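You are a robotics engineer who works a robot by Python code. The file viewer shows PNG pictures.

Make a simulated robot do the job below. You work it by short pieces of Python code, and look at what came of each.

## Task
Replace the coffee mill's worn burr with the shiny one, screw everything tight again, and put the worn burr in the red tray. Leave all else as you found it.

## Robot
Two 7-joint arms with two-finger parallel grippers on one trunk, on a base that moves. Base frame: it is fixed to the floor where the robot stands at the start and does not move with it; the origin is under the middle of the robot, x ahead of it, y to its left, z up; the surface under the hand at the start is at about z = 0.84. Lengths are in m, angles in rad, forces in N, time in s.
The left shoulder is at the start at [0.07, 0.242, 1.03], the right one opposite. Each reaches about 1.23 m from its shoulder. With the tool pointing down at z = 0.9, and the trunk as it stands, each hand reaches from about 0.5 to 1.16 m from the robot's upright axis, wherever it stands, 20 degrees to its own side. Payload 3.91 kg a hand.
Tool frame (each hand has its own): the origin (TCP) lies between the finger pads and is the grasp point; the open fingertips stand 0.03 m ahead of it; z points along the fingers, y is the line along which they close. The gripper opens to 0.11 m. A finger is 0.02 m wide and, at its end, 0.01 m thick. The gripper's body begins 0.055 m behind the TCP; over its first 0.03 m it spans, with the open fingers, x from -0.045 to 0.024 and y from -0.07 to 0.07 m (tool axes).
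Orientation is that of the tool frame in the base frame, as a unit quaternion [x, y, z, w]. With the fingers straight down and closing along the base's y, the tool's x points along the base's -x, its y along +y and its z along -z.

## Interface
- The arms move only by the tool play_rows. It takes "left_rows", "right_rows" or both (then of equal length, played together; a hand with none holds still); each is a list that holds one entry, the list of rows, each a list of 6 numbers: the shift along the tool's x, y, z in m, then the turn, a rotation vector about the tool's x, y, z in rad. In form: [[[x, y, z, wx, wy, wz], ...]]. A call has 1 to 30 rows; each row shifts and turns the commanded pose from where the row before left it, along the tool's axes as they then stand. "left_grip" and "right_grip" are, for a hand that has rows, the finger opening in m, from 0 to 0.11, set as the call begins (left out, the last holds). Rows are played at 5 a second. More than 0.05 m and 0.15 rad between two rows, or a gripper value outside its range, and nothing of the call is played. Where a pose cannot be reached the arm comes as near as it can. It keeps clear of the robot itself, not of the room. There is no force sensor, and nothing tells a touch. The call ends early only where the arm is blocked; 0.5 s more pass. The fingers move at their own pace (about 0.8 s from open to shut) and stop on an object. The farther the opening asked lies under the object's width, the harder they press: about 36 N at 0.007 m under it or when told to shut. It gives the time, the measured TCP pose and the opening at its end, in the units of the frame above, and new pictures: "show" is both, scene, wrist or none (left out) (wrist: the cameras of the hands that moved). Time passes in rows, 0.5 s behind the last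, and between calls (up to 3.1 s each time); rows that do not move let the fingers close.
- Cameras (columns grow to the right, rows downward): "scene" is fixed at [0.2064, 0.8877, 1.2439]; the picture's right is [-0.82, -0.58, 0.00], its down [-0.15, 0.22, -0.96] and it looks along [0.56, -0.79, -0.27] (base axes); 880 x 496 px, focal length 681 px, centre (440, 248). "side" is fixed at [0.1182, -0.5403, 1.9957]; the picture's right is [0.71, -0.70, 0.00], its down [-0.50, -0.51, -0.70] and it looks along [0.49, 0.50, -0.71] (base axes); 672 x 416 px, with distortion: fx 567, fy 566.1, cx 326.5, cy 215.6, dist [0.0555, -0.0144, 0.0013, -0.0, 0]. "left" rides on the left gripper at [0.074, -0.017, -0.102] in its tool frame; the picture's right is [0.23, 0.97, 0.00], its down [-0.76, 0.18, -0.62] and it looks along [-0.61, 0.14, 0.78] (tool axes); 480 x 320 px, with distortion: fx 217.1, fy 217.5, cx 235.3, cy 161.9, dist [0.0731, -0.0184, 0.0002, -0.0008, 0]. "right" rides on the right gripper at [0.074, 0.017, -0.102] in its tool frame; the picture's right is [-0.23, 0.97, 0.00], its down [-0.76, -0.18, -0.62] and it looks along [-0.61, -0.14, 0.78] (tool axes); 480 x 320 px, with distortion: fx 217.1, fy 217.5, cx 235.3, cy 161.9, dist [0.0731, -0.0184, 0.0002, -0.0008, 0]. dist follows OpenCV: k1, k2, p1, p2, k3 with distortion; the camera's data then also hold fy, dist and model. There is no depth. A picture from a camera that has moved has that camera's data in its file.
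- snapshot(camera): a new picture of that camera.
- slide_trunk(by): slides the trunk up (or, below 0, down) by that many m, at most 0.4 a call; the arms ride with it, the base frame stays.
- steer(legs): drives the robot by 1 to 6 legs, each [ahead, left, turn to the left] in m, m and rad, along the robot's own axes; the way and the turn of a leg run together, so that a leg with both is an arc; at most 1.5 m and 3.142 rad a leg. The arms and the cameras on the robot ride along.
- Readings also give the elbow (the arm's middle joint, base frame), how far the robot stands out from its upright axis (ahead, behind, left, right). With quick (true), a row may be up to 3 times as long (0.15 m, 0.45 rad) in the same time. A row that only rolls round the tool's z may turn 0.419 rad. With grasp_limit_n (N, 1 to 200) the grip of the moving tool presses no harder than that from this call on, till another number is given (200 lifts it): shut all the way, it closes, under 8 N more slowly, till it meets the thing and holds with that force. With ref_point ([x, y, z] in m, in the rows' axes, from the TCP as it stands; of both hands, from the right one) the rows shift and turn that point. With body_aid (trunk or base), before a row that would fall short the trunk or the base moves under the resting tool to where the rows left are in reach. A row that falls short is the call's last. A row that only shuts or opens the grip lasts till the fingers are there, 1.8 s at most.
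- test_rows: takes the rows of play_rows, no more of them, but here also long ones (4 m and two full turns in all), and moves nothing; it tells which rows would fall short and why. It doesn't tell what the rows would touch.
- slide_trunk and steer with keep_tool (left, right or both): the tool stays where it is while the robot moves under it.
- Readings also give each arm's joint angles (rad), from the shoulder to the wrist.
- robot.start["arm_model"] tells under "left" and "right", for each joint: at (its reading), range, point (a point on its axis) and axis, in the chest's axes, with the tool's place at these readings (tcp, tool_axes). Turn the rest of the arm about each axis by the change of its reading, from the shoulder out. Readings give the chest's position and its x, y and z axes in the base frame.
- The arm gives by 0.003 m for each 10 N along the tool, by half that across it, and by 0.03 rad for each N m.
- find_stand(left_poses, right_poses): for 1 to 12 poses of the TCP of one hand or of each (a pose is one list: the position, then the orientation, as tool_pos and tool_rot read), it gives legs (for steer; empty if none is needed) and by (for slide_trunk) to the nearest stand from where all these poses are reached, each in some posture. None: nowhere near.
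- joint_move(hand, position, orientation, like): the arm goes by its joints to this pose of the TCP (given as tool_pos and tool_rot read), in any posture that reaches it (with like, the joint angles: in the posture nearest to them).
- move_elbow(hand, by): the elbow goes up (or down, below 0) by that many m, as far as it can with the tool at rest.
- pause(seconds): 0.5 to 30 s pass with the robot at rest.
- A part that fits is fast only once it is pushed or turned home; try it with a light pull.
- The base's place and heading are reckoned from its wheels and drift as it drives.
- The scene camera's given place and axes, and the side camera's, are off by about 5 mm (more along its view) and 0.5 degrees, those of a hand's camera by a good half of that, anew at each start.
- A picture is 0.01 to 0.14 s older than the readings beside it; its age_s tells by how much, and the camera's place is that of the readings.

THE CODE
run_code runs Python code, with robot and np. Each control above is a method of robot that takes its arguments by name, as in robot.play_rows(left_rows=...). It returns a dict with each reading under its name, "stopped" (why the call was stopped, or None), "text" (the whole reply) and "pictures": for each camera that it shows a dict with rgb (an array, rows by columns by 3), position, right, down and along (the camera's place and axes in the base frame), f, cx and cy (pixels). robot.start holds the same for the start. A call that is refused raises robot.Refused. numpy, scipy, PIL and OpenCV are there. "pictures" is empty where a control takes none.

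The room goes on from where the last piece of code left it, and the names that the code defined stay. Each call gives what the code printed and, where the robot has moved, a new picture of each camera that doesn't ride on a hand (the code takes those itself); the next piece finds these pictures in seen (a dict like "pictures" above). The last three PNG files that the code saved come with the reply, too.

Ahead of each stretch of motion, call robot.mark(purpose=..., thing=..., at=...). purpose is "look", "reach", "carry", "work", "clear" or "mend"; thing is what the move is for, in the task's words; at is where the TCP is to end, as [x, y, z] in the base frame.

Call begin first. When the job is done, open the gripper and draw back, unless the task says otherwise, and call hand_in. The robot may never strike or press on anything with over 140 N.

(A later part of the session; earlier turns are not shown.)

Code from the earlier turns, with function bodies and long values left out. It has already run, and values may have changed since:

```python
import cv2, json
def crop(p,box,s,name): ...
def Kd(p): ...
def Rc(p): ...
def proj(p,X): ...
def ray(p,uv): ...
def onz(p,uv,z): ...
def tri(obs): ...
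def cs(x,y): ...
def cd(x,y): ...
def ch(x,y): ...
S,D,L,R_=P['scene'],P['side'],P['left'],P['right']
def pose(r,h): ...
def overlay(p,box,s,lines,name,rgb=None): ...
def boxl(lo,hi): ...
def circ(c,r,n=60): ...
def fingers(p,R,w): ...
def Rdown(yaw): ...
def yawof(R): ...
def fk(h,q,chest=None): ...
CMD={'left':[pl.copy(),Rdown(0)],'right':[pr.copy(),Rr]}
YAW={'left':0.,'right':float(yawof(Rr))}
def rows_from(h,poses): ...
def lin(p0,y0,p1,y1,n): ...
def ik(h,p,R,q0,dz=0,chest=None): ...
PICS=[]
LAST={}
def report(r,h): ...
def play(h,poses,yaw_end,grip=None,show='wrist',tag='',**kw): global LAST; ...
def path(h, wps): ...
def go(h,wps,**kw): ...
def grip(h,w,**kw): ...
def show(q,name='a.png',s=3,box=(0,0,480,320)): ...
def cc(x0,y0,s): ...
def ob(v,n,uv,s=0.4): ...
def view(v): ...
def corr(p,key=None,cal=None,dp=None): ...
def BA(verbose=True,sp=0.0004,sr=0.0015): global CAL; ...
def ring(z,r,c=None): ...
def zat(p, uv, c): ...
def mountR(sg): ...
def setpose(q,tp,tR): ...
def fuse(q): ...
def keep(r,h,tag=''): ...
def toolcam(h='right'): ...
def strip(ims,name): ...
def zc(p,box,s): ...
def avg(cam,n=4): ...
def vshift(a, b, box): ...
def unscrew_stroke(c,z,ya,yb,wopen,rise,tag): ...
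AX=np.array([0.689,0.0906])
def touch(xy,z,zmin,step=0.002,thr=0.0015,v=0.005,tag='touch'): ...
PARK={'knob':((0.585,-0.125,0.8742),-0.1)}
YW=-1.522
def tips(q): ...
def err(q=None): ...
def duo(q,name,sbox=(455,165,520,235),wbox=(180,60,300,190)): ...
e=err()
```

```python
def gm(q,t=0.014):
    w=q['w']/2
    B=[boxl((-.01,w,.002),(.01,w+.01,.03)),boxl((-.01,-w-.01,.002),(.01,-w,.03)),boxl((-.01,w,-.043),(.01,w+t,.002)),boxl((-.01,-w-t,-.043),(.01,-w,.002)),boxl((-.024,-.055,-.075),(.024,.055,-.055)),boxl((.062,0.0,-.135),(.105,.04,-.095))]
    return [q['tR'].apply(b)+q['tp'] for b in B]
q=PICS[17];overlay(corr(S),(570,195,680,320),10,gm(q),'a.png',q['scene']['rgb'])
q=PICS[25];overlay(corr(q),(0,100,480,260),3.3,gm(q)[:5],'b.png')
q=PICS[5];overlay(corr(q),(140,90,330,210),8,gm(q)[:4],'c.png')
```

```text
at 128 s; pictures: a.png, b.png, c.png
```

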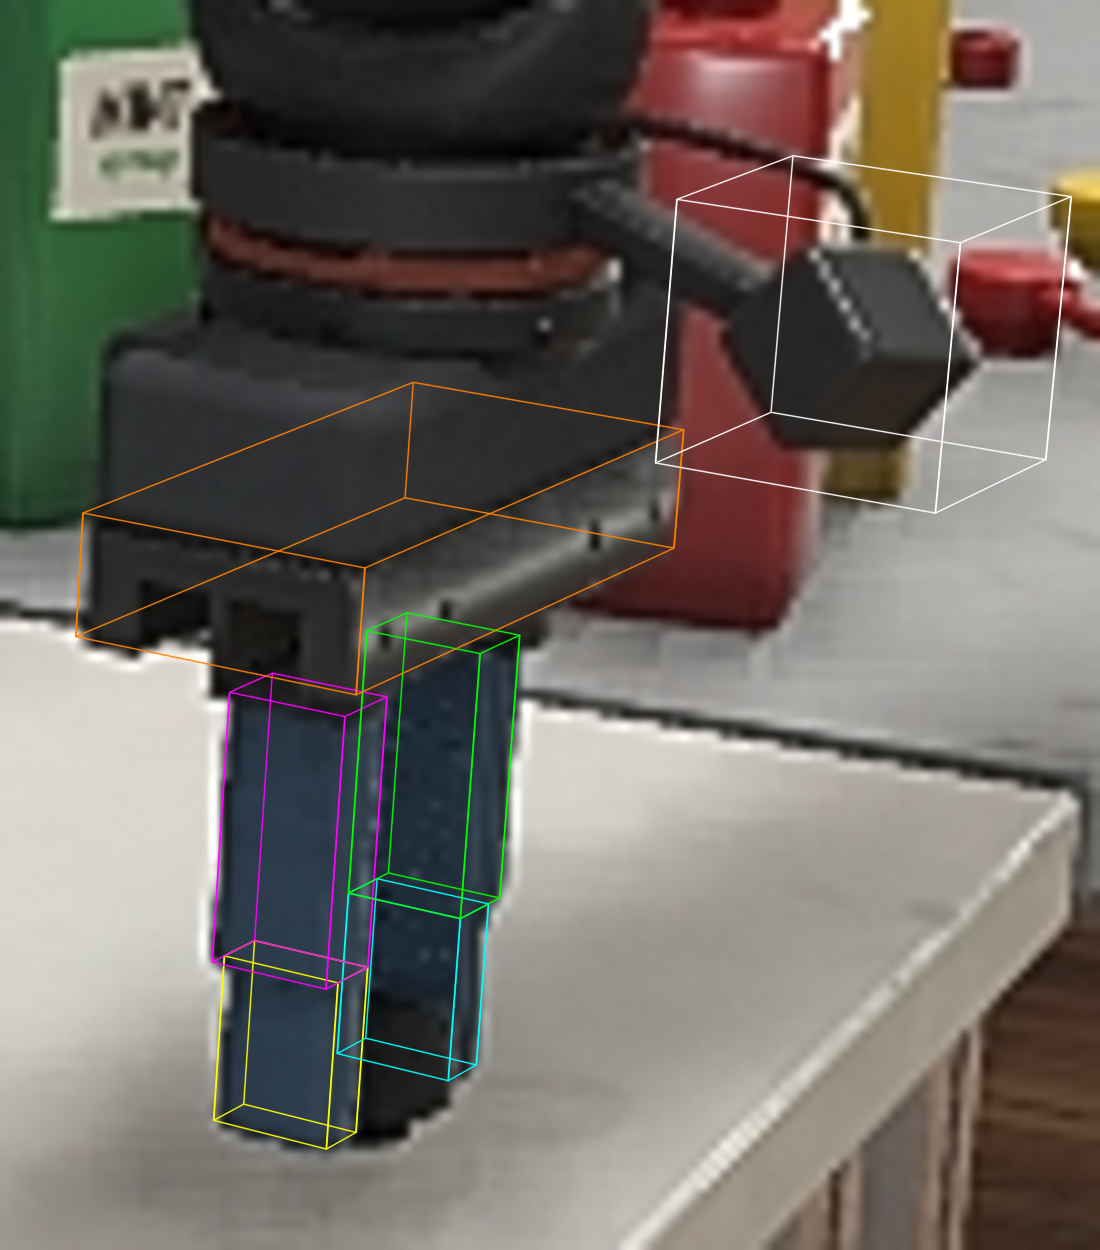

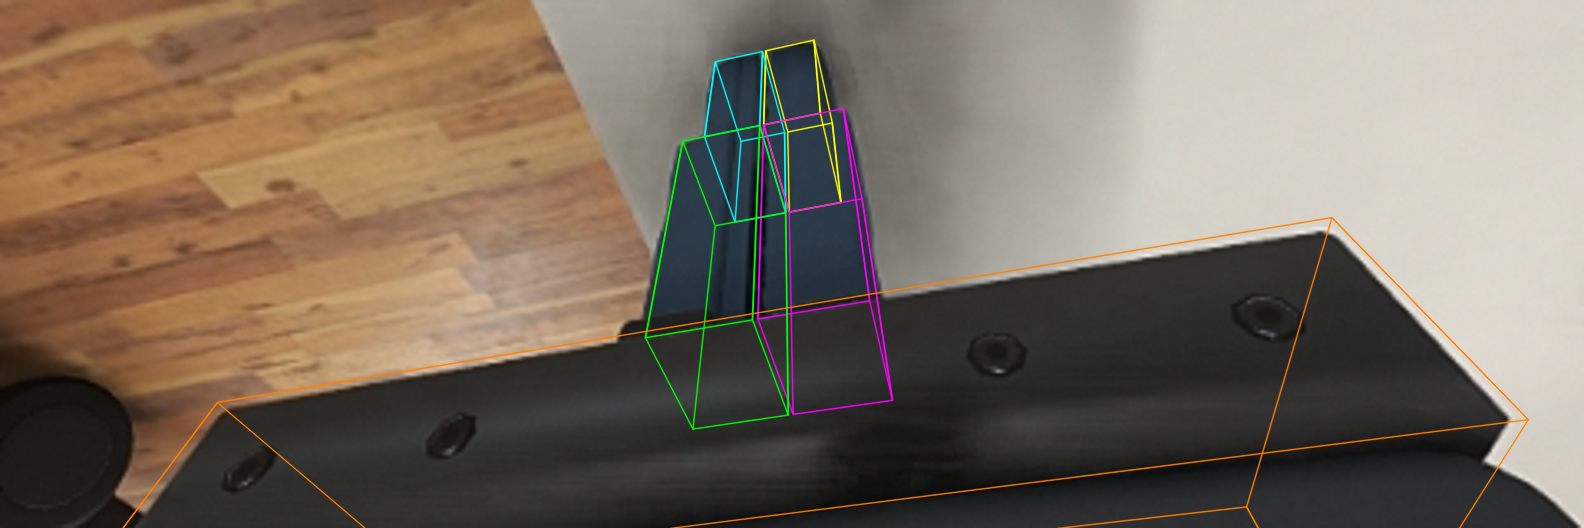

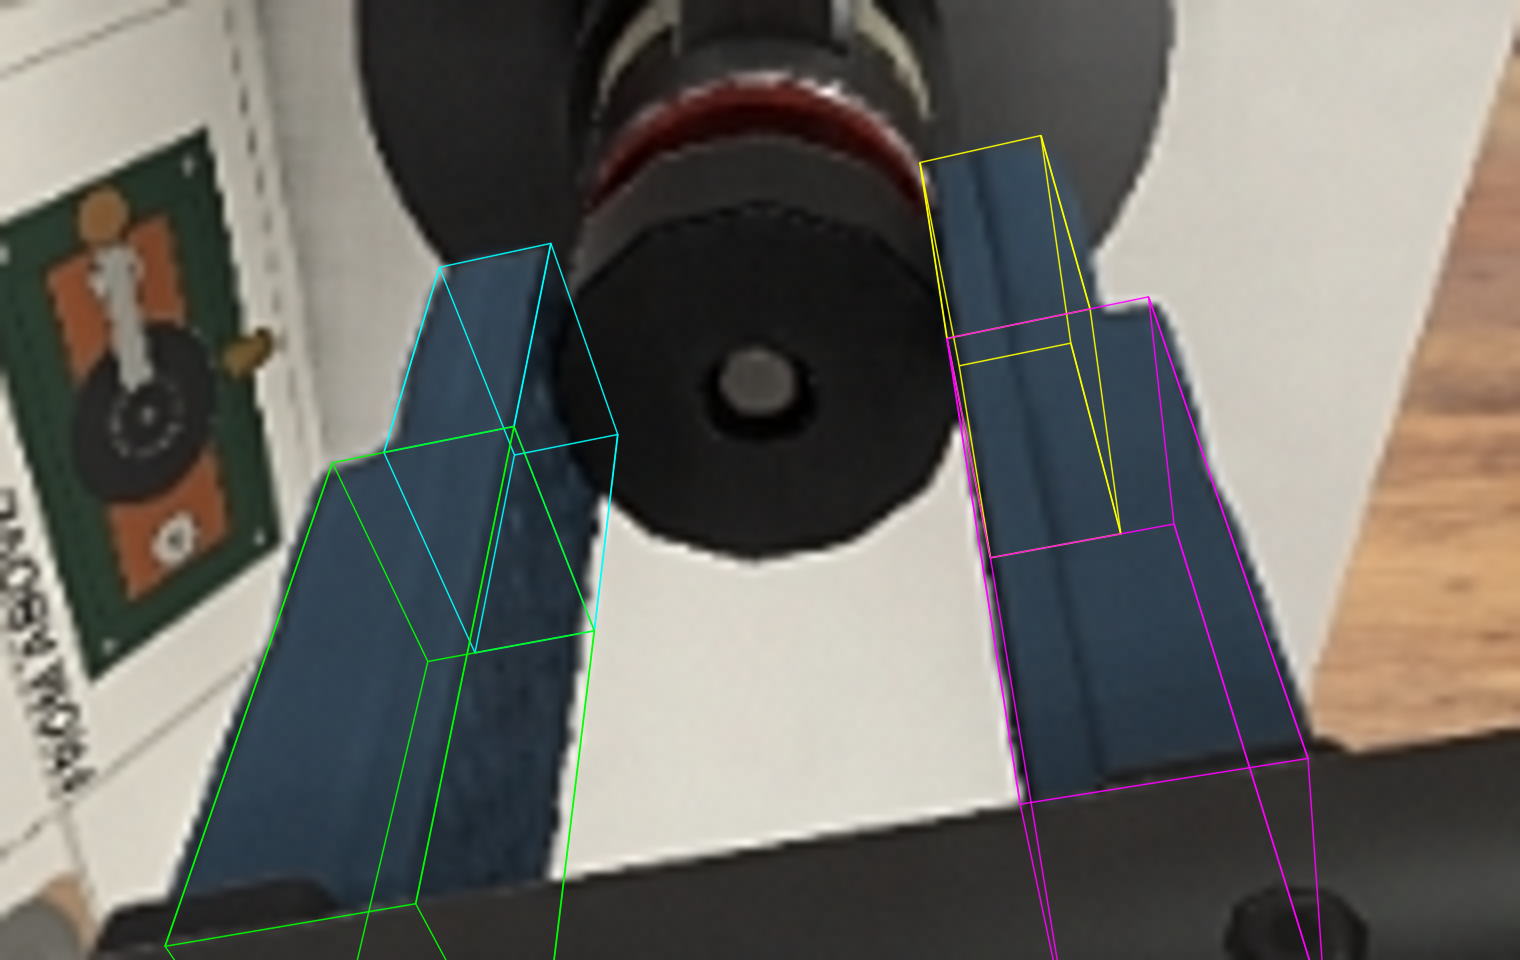

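```python
robot.mark(purpose='clear',thing='black lid',at=[0.83,0.0,0.93])
grip('right',0.052,show='both',tag='lid_released')
PARK['lid']=((0.8305,0.0,0.8813),YW)
NR=np.array([0.6925,0.0185]);NL=np.array([0.6855,0.1627])
robot.mark(purpose='reach',thing='right thumb nut',at=[*NR,1.0])
go('right',[((0.83,0.0,0.915),None,0.018),((0.82,0.0,1.0),-2.1),((0.77,0.005,1.075),-3.0),((*NR,1.075),-4.1),((*NR,1.05),-4.4,0.012)],show='both',tag='nutR_above')
q=PICS[-1]
overlay(corr(q),(160,30,320,200),7,[ring(0.980,.014,NR),ring(0.980,.003,NR),ring(1.0145,.041),ring(0.980,.014,NL)],'a.png')
show(q,'b.png')
```

```text
t=128.4 right pos [ 0.8307 -0.0004  0.8802] err_mm [ 0.7 -0.4  1.7] yawcmd -1.522 roterr [ 0.001  0.001 -0.001] w 0.0532 j7 -0.532 stop None
pic 47 lid_released
   fused [ 0.8307 -0.0005  0.8813] err [ 0.7 -0.5  2.7] [ 0.001  0.001 -0.002]
t=133.9 right pos [0.6924 0.018  1.0482] err_mm [-0.1 -0.5 -1.8] yawcmd -4.400 roterr [ 0.001  0.002 -0.001] w 0.0525 j7 2.639 stop None
pic 48 nutR_above
   fused [0.6924 0.0188 1.0492] err [-0.1  0.3 -0.8] [-0.     0.002 -0.001]
at 134 s; pictures: scene, side, a.png, b.png
```

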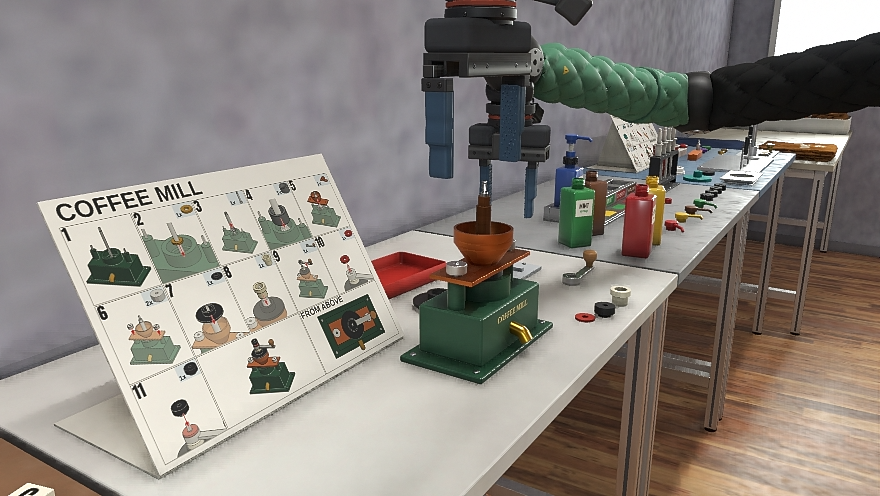

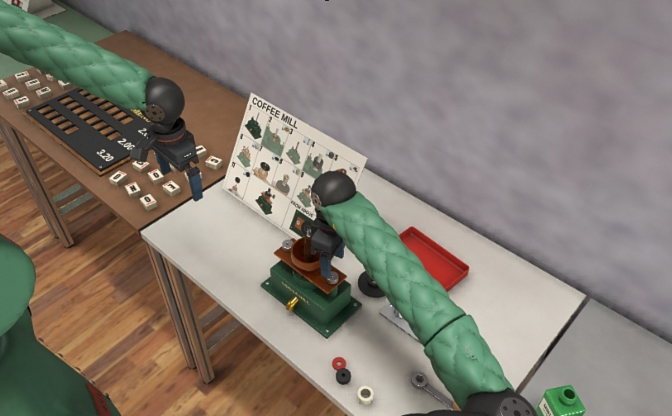

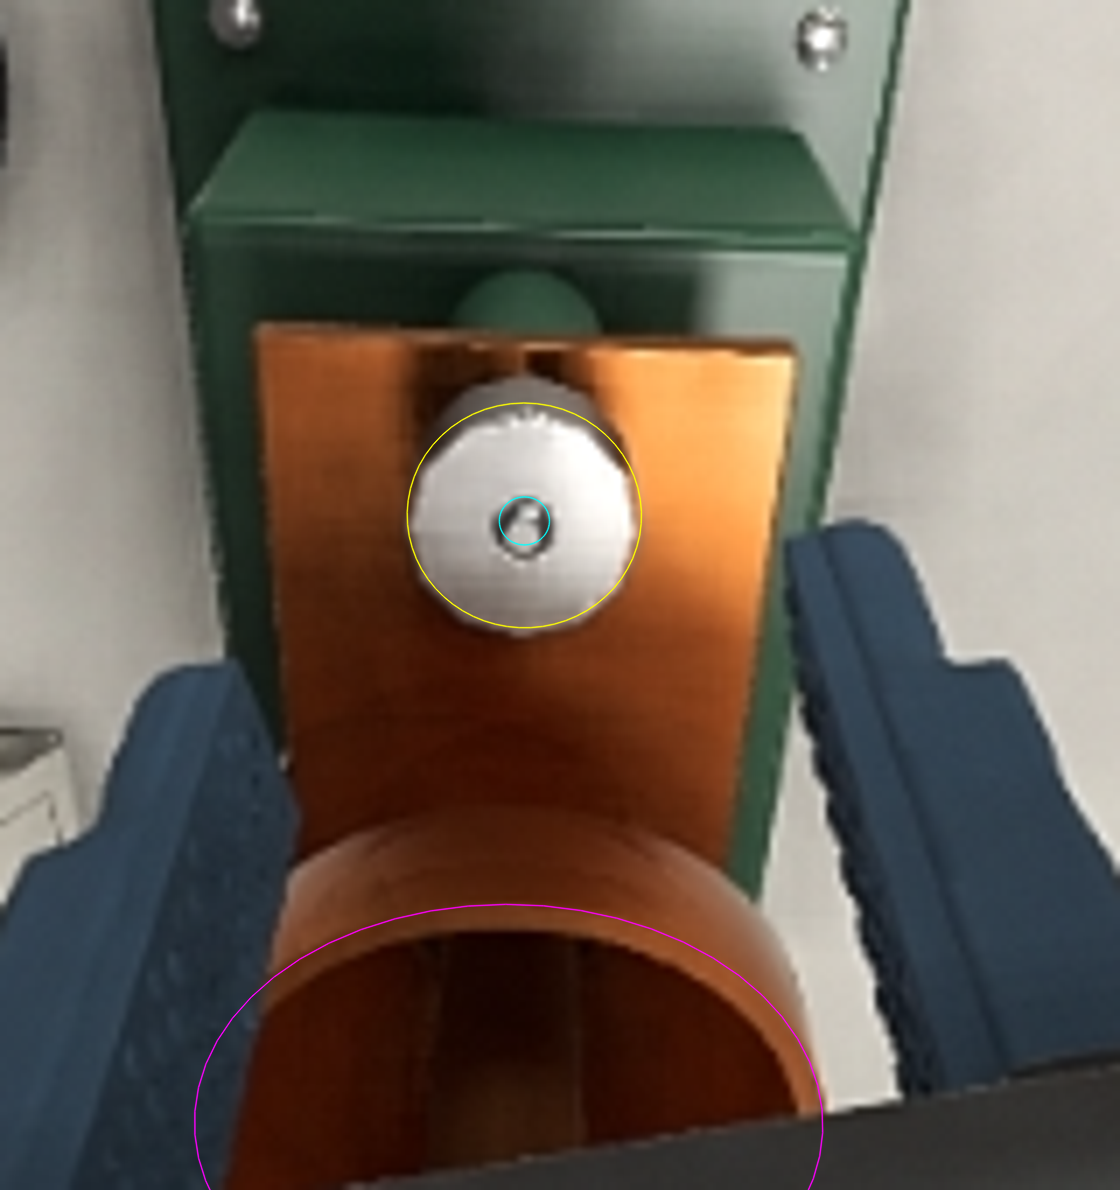

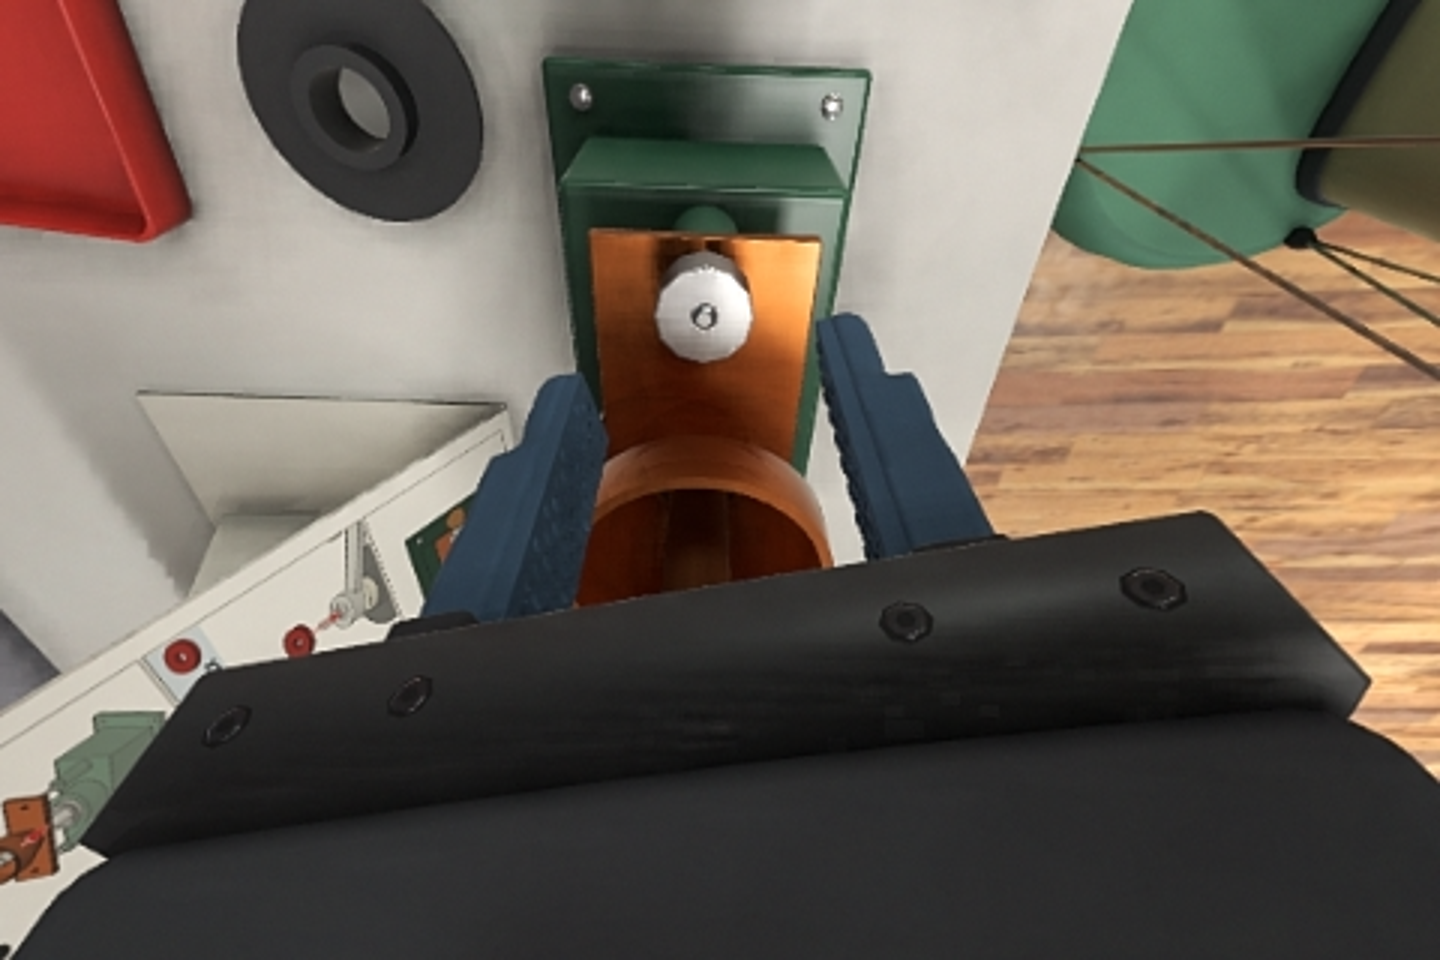

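```python
NR=np.array([0.6925,0.0189])
go('right',[((*NR,1.02),None,0.015),((*NR,1.0005),None,0.007)],grip=0.038,show='both',tag='nutR_pre')
q=PICS[-1]
overlay(corr(q),(180,70,300,190),9,[ring(0.980,.014,NR),ring(0.980,.003,NR),ring(0.980,.001,q['tp'][:2])]+tips(q),'a.png')
crop(avg('scene'),(455,130,565,280),8,'b.png')
```

```text
t=135.3 right pos [0.6916 0.018  1.0001] err_mm [-0.9 -0.9 -0.4] yawcmd -4.400 roterr [ 0.001  0.004 -0.001] w 0.0381 j7 2.625 stop None
pic 49 nutR_pre
   fused [0.6914 0.0186 0.9999] err [-1.1 -0.3 -0.6] [-0.001  0.005 -0.001]
at 135 s; pictures: scene, side, a.png, b.png
```

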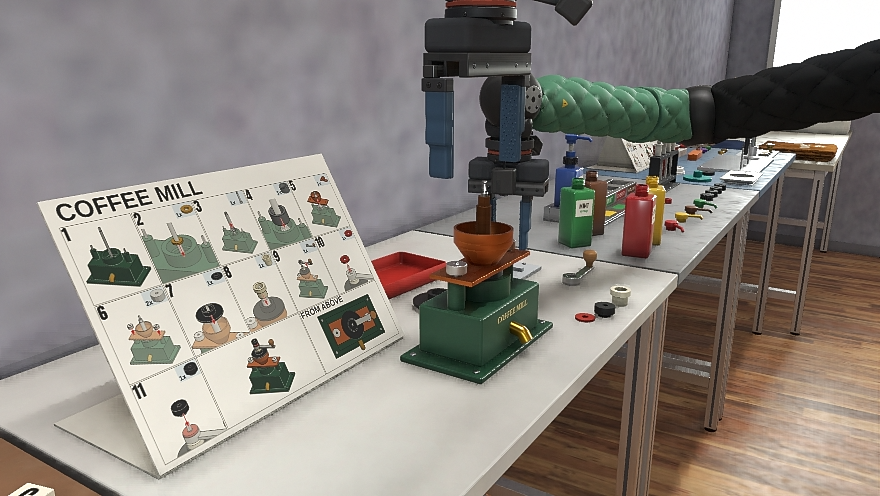

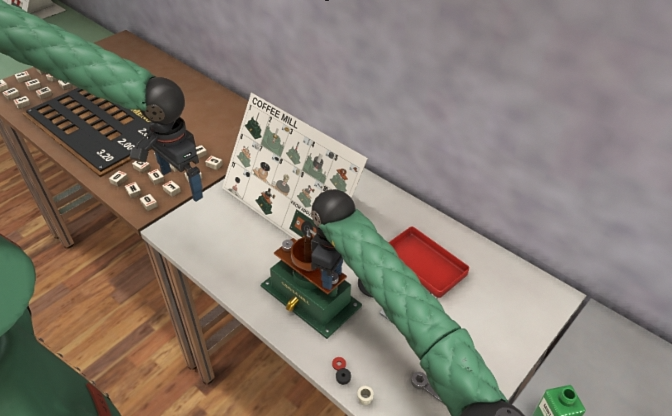

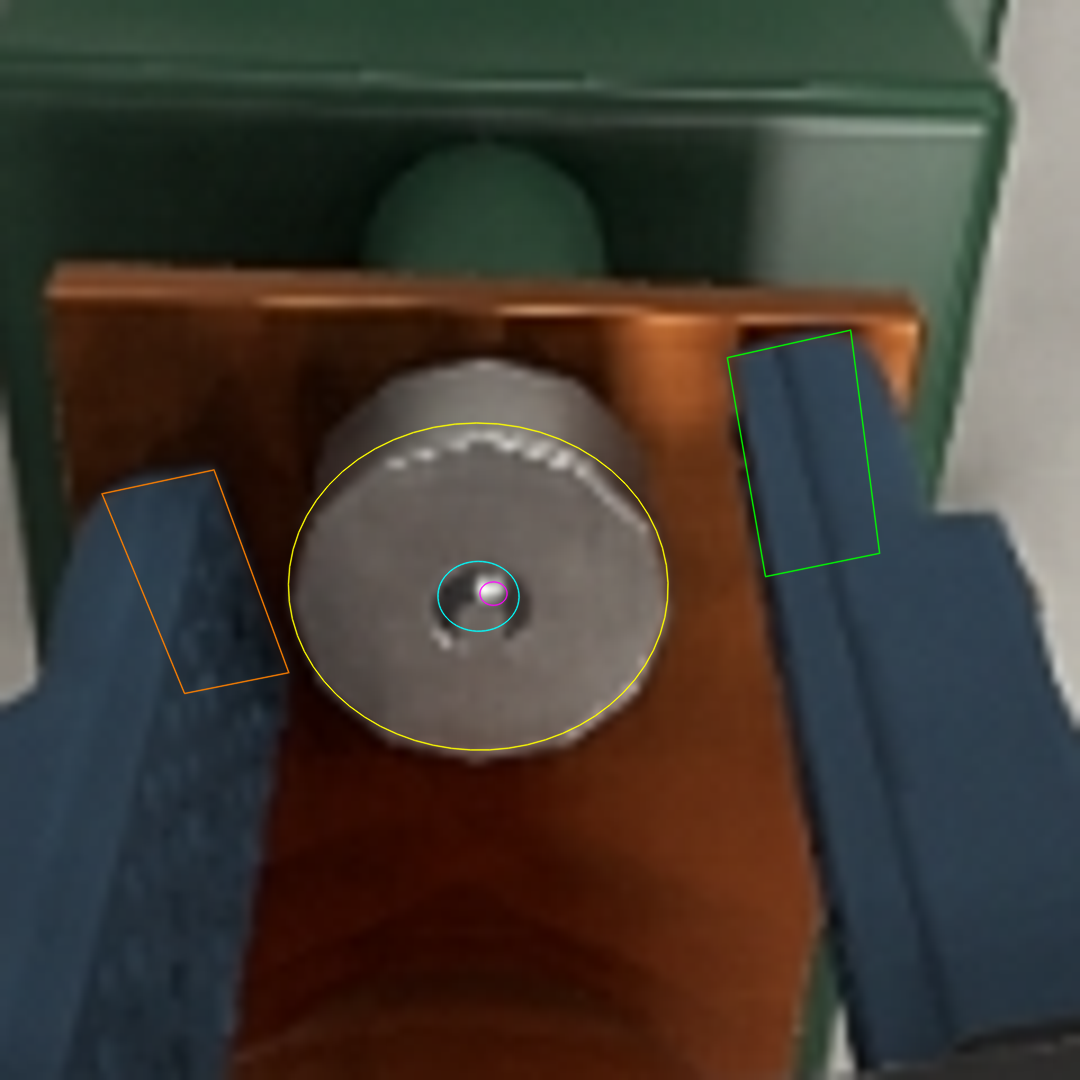

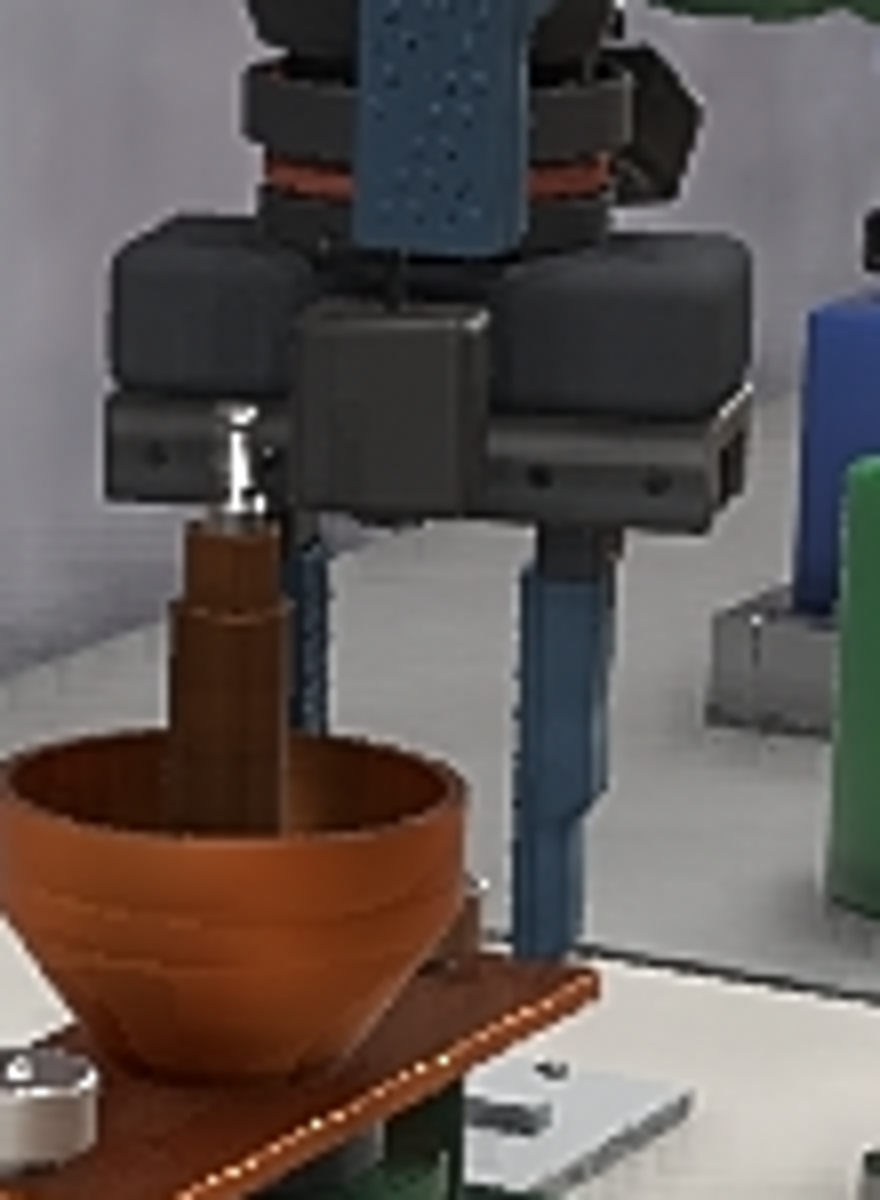

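```python
NRC=np.array([0.6932,0.0193])
go('right',[((*NRC,1.0005),None)],grip=0.034,show=None)
grip('right',0.0,grasp_limit_n=200,show='both',tag='nutR_grip')
robot.mark(purpose='work',thing='unscrew the right thumb nut',at=[*NR,1.004])
def roll(y1,step=0.3,**kw):
    n=int(np.ceil(abs(y1-YAW['right'])/step-1e-9));p=CMD['right'][0]
    return play('right',lin(p,YAW['right'],p,y1,n),y1,**kw)
roll(-3.42,0.2,show='both',tag='nR1')
q=PICS[-1];overlay(corr(q),(120,40,360,210),6,[ring(1.0145,.041),ring(0.9985,.041)],'a.png')
crop(avg('scene'),(455,130,565,280),8,'b.png')
```

```text
t=136.0 right pos [0.6928 0.0169 0.9996] err_mm [-0.4 -2.4 -0.9] yawcmd -4.400 roterr [ 0.002 -0.001  0.001] w 0.0342 j7 2.623 stop None
t=136.6 right pos [0.6928 0.0172 0.9992] err_mm [-0.4 -2.1 -1.3] yawcmd -4.400 roterr [0.    0.    0.001] w 0.0262 j7 2.623 stop None
pic 50 nutR_grip
   fused [0.693  0.0183 0.9996] err [-0.2 -1.  -0.9] [-0.     0.001 -0.001]
t=138.0 right pos [0.6932 0.0174 0.9994] err_mm [ 0.  -1.9 -1.1] yawcmd -3.420 roterr [ 0.003  0.004 -0.007] w 0.0261 j7 1.66 stop None
pic 51 nR1
   fused [0.6935 0.0179 1.0002] err [ 0.3 -1.4 -0.3] [ 0.001  0.003 -0.007]
at 138 s; pictures: scene, side, a.png, b.png
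```

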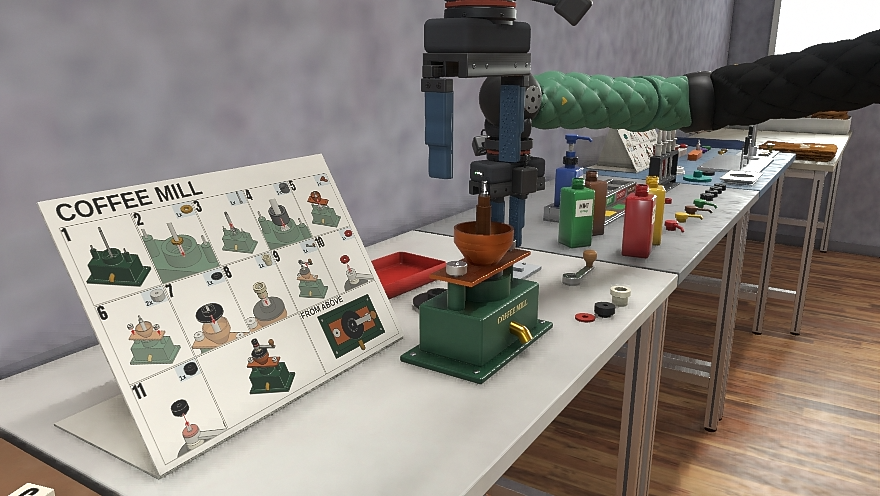

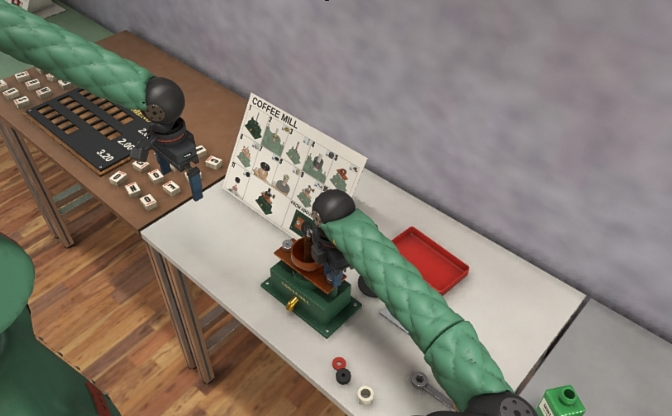

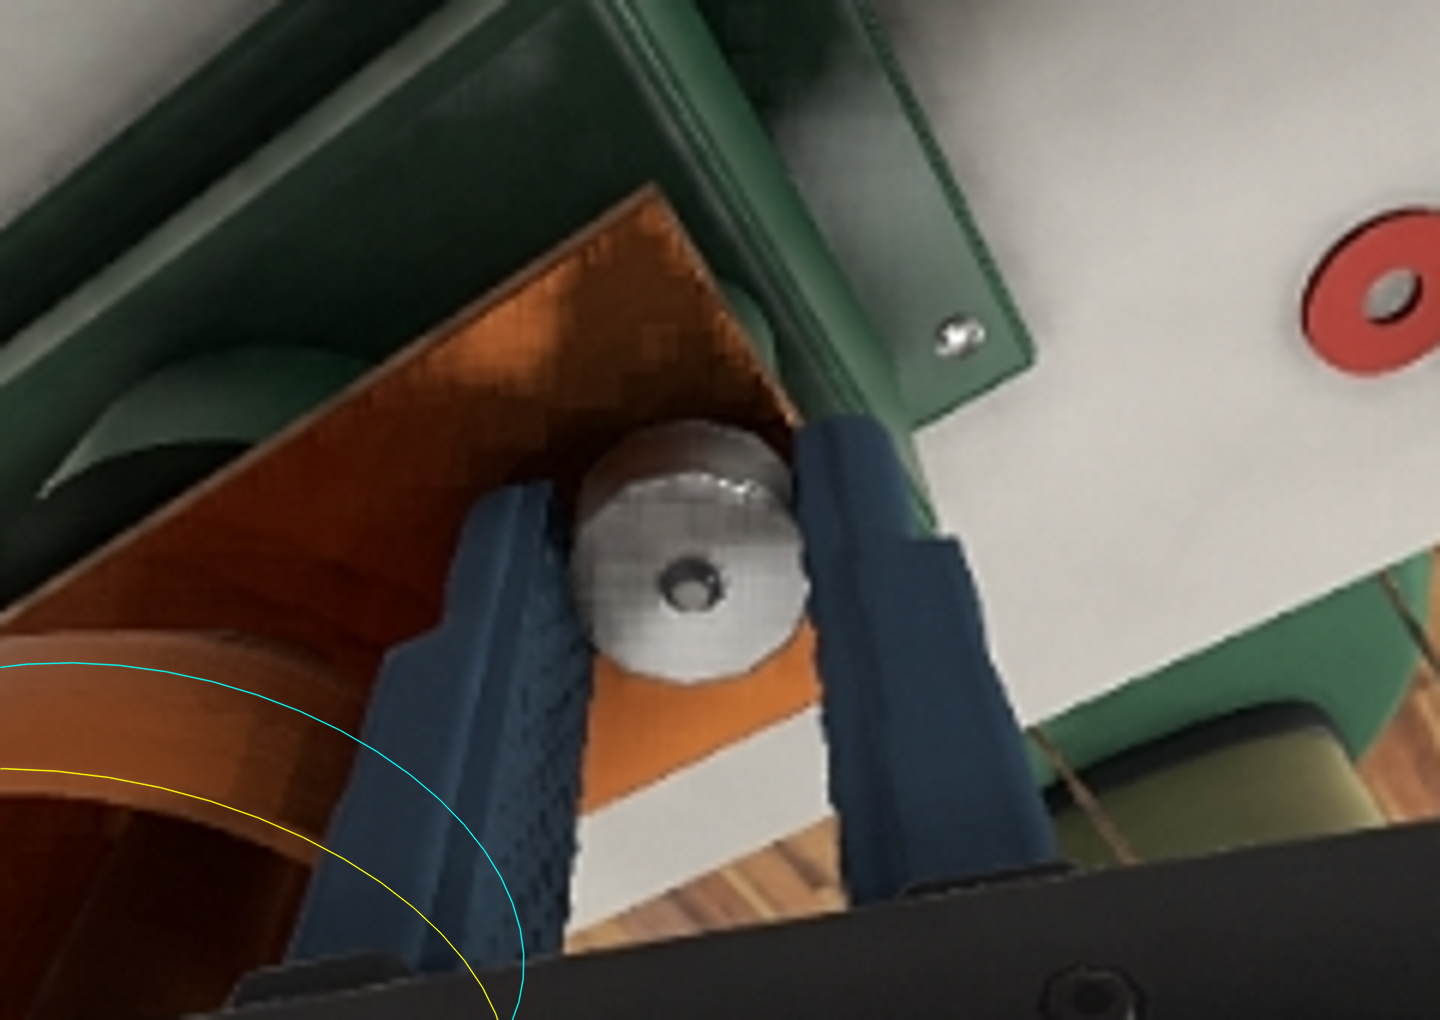

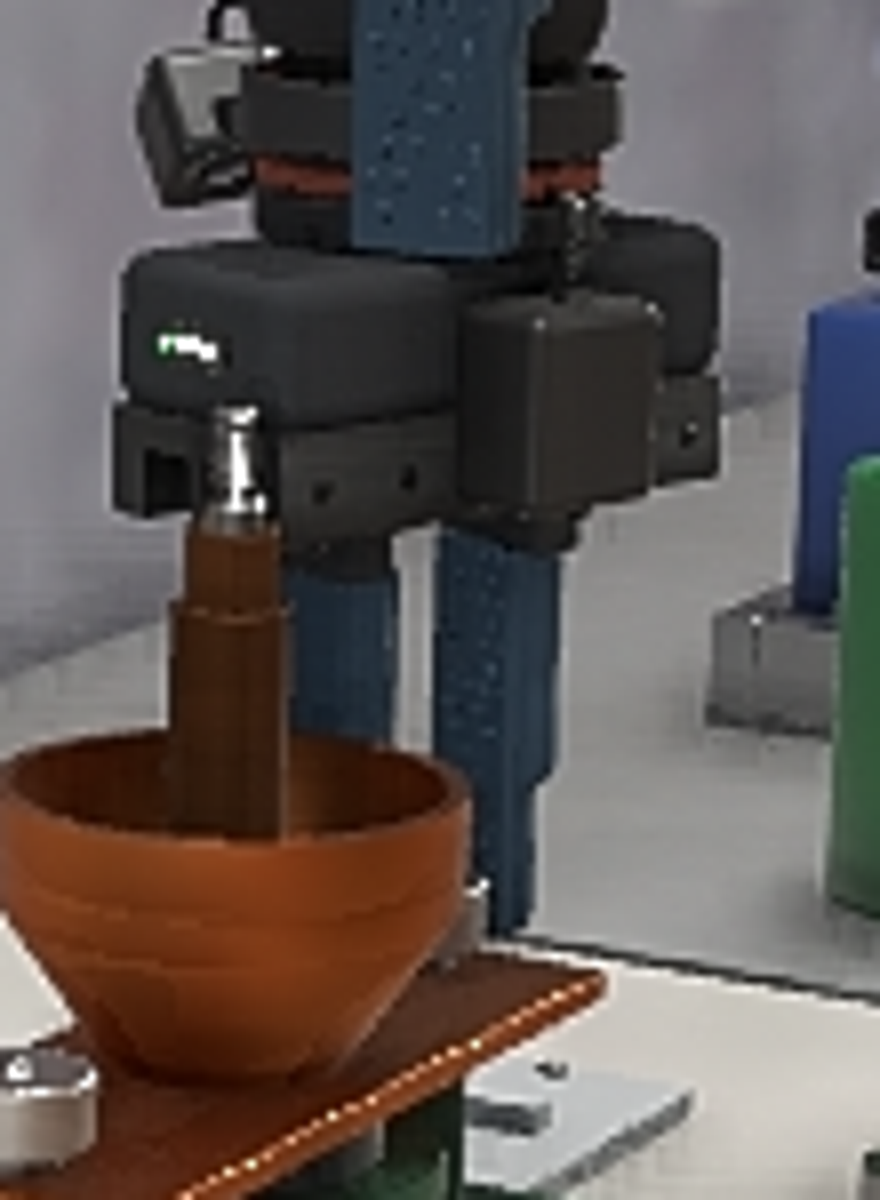

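```python
strip([zc(q['scene'],(495,215,540,265),11) for q in PICS[49:52]],'a.png')
strip([zc(q['scene'],(428,215,478,295),10) for q in PICS[49:52]],'b.png')
g=lambda q,b:cv2.cvtColor(q['scene']['rgb'],cv2.COLOR_RGB2GRAY).astype(np.float32)[b[1]:b[3],b[0]:b[2]]
def shift(a,b,box,ch=None):
    A=a['rgb'].astype(np.float32);B=b['rgb'].astype(np.float32)
    A=A[...,0]-A[...,2] if ch=='o' else A.mean(2);B=B[...,0]-B[...,2] if ch=='o' else B.mean(2)
    x0,y0,x1,y1=box;T=A[y0:y1,x0:x1];M=np.float32([[1,0,x0],[0,1,y0]])
    cc_,M=cv2.findTransformECC(T,B,M,cv2.MOTION_TRANSLATION,(3,100,1e-6),None,1)
    return np.round(M[:,2]-[x0,y0],2),round(cc_,3)
for k in (50,51):
    print(k,[shift(PICS[49]['scene'],PICS[k]['scene'],b,'o') for b in [(448,218,520,262),(515,245,534,262),(428,268,480,290)]])
```

```text
50 [(array([-0.41, -0.07]), 0.986), (array([-0.72,  0.3 ]), 0.939), (array([-0.01, -0.01]), 1.0)]
51 [(array([-0.03,  0.  ]), 0.988), (array([0.05, 0.18]), 0.96), (array([0.04, 0.01]), 0.999)]
at 138 s; pictures: a.png, b.png
```

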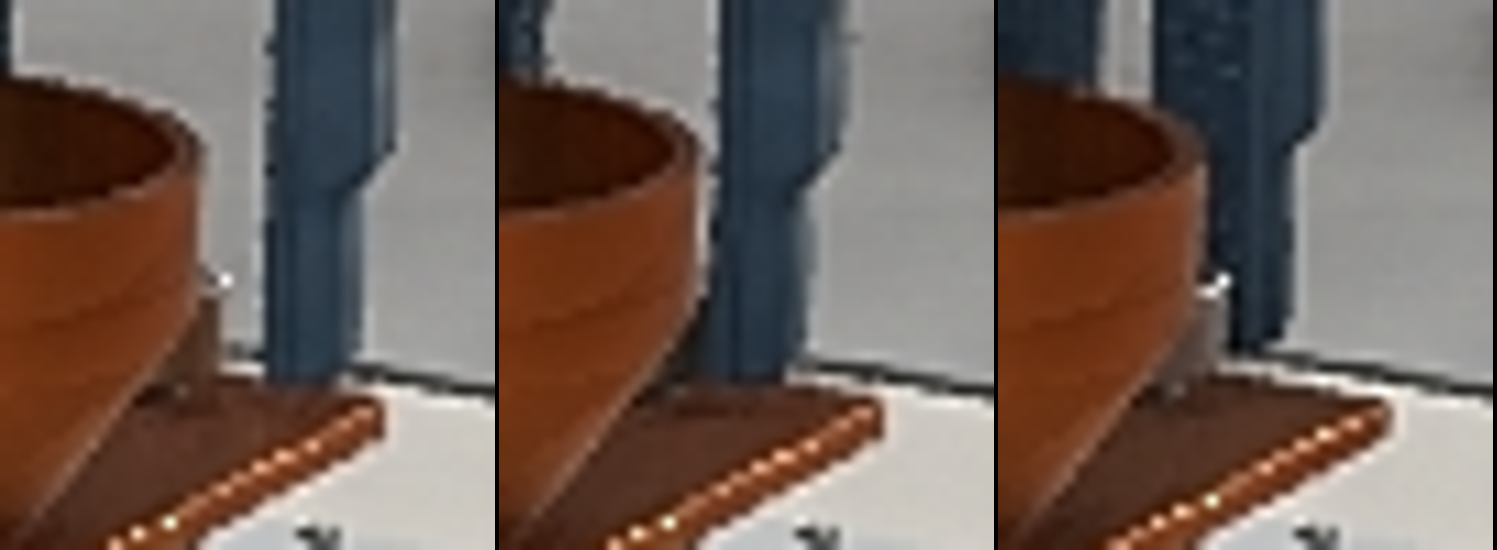

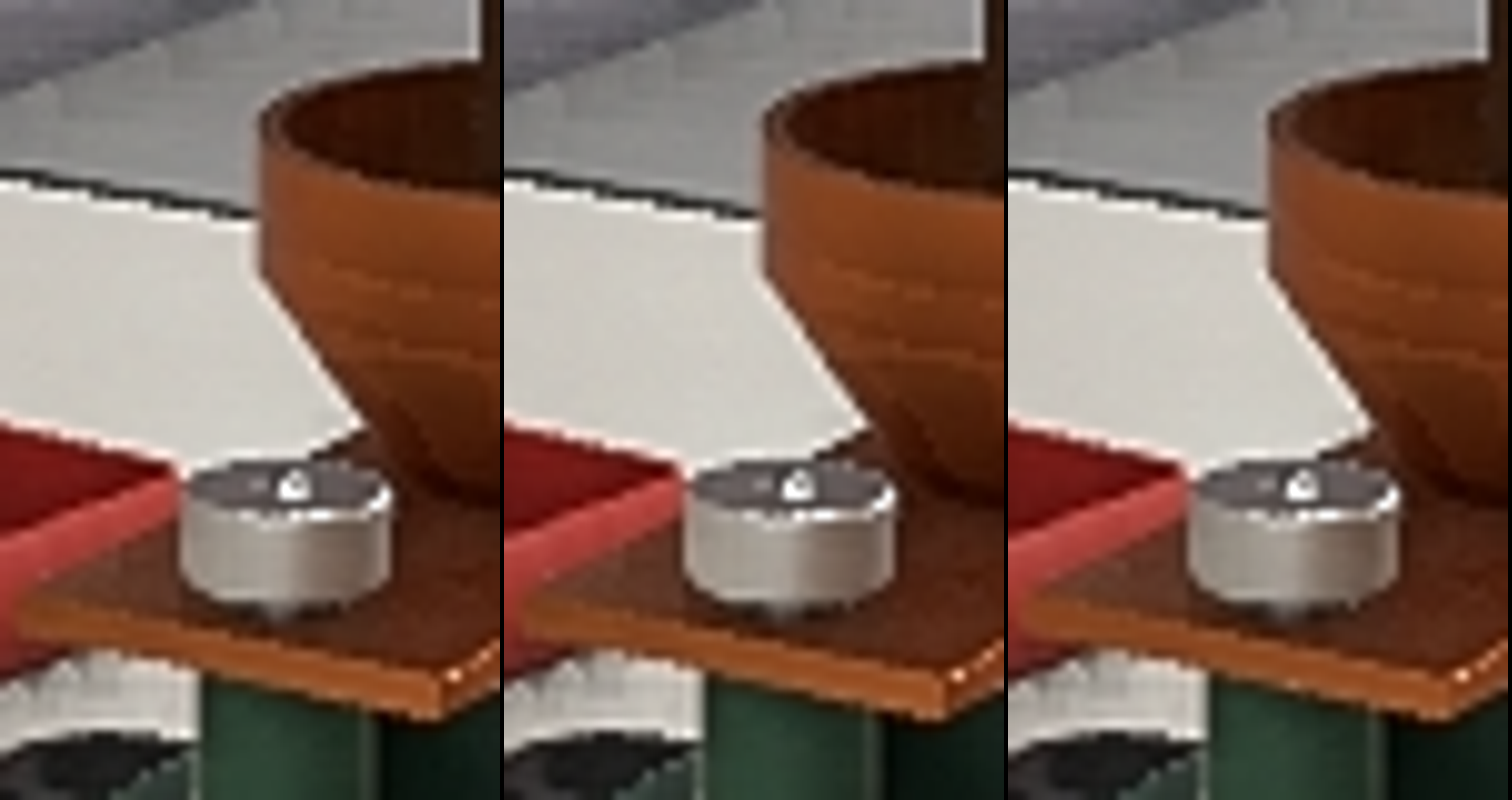

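```python
roll(-3.876,0.2,show='both',tag='nR2')
grip('right',0.033,show=None)
Y1,Y2=-2.306,-0.735
go('right',[((*NRC,1.048),None,0.016),(None,Y1),((*NRC,1.02),None,0.015),((*NRC,1.0007),None,0.008)],show='both',tag='nutR_pre2')
q=PICS[-1]
overlay(corr(q),(150,30,330,190),7,[ring(0.981,.0137,NR),ring(0.981,.001,q['tp'][:2]),ring(1.0145,.041)],'a.png')
strip([zc(q['scene'],(495,215,540,265),11) for q in [PICS[49],PICS[51],PICS[-1]]],'b.png')
crop(avg('scene'),(435,130,565,280),7,'c.png')
```

```text
t=138.9 right pos [0.693  0.0173 0.9993] err_mm [-0.2 -2.  -1.2] yawcmd -3.876 roterr [ 0.001  0.002 -0.   ] w 0.0261 j7 2.105 stop None
pic 52 nR2
   fused [0.6932 0.0176 0.9995] err [-0.  -1.7 -1. ] [ 0.     0.001 -0.001]
t=139.6 right pos [0.6927 0.019  0.9996] err_mm [-0.5 -0.3 -0.9] yawcmd -3.876 roterr [-0.     0.004 -0.   ] w 0.0331 j7 2.107 stop None
t=142.5 right pos [0.694  0.0191 1.0001] err_mm [ 0.8 -0.2 -0.6] yawcmd -2.306 roterr [-0.003  0.003  0.   ] w 0.0331 j7 0.545 stop None
pic 53 nutR_pre2
   fused [0.6937 0.0191 1.0008] err [ 0.5 -0.2  0.1] [-0.003  0.003 -0.   ]
at 142 s; pictures: scene, side, a.png, b.png, c.png
```

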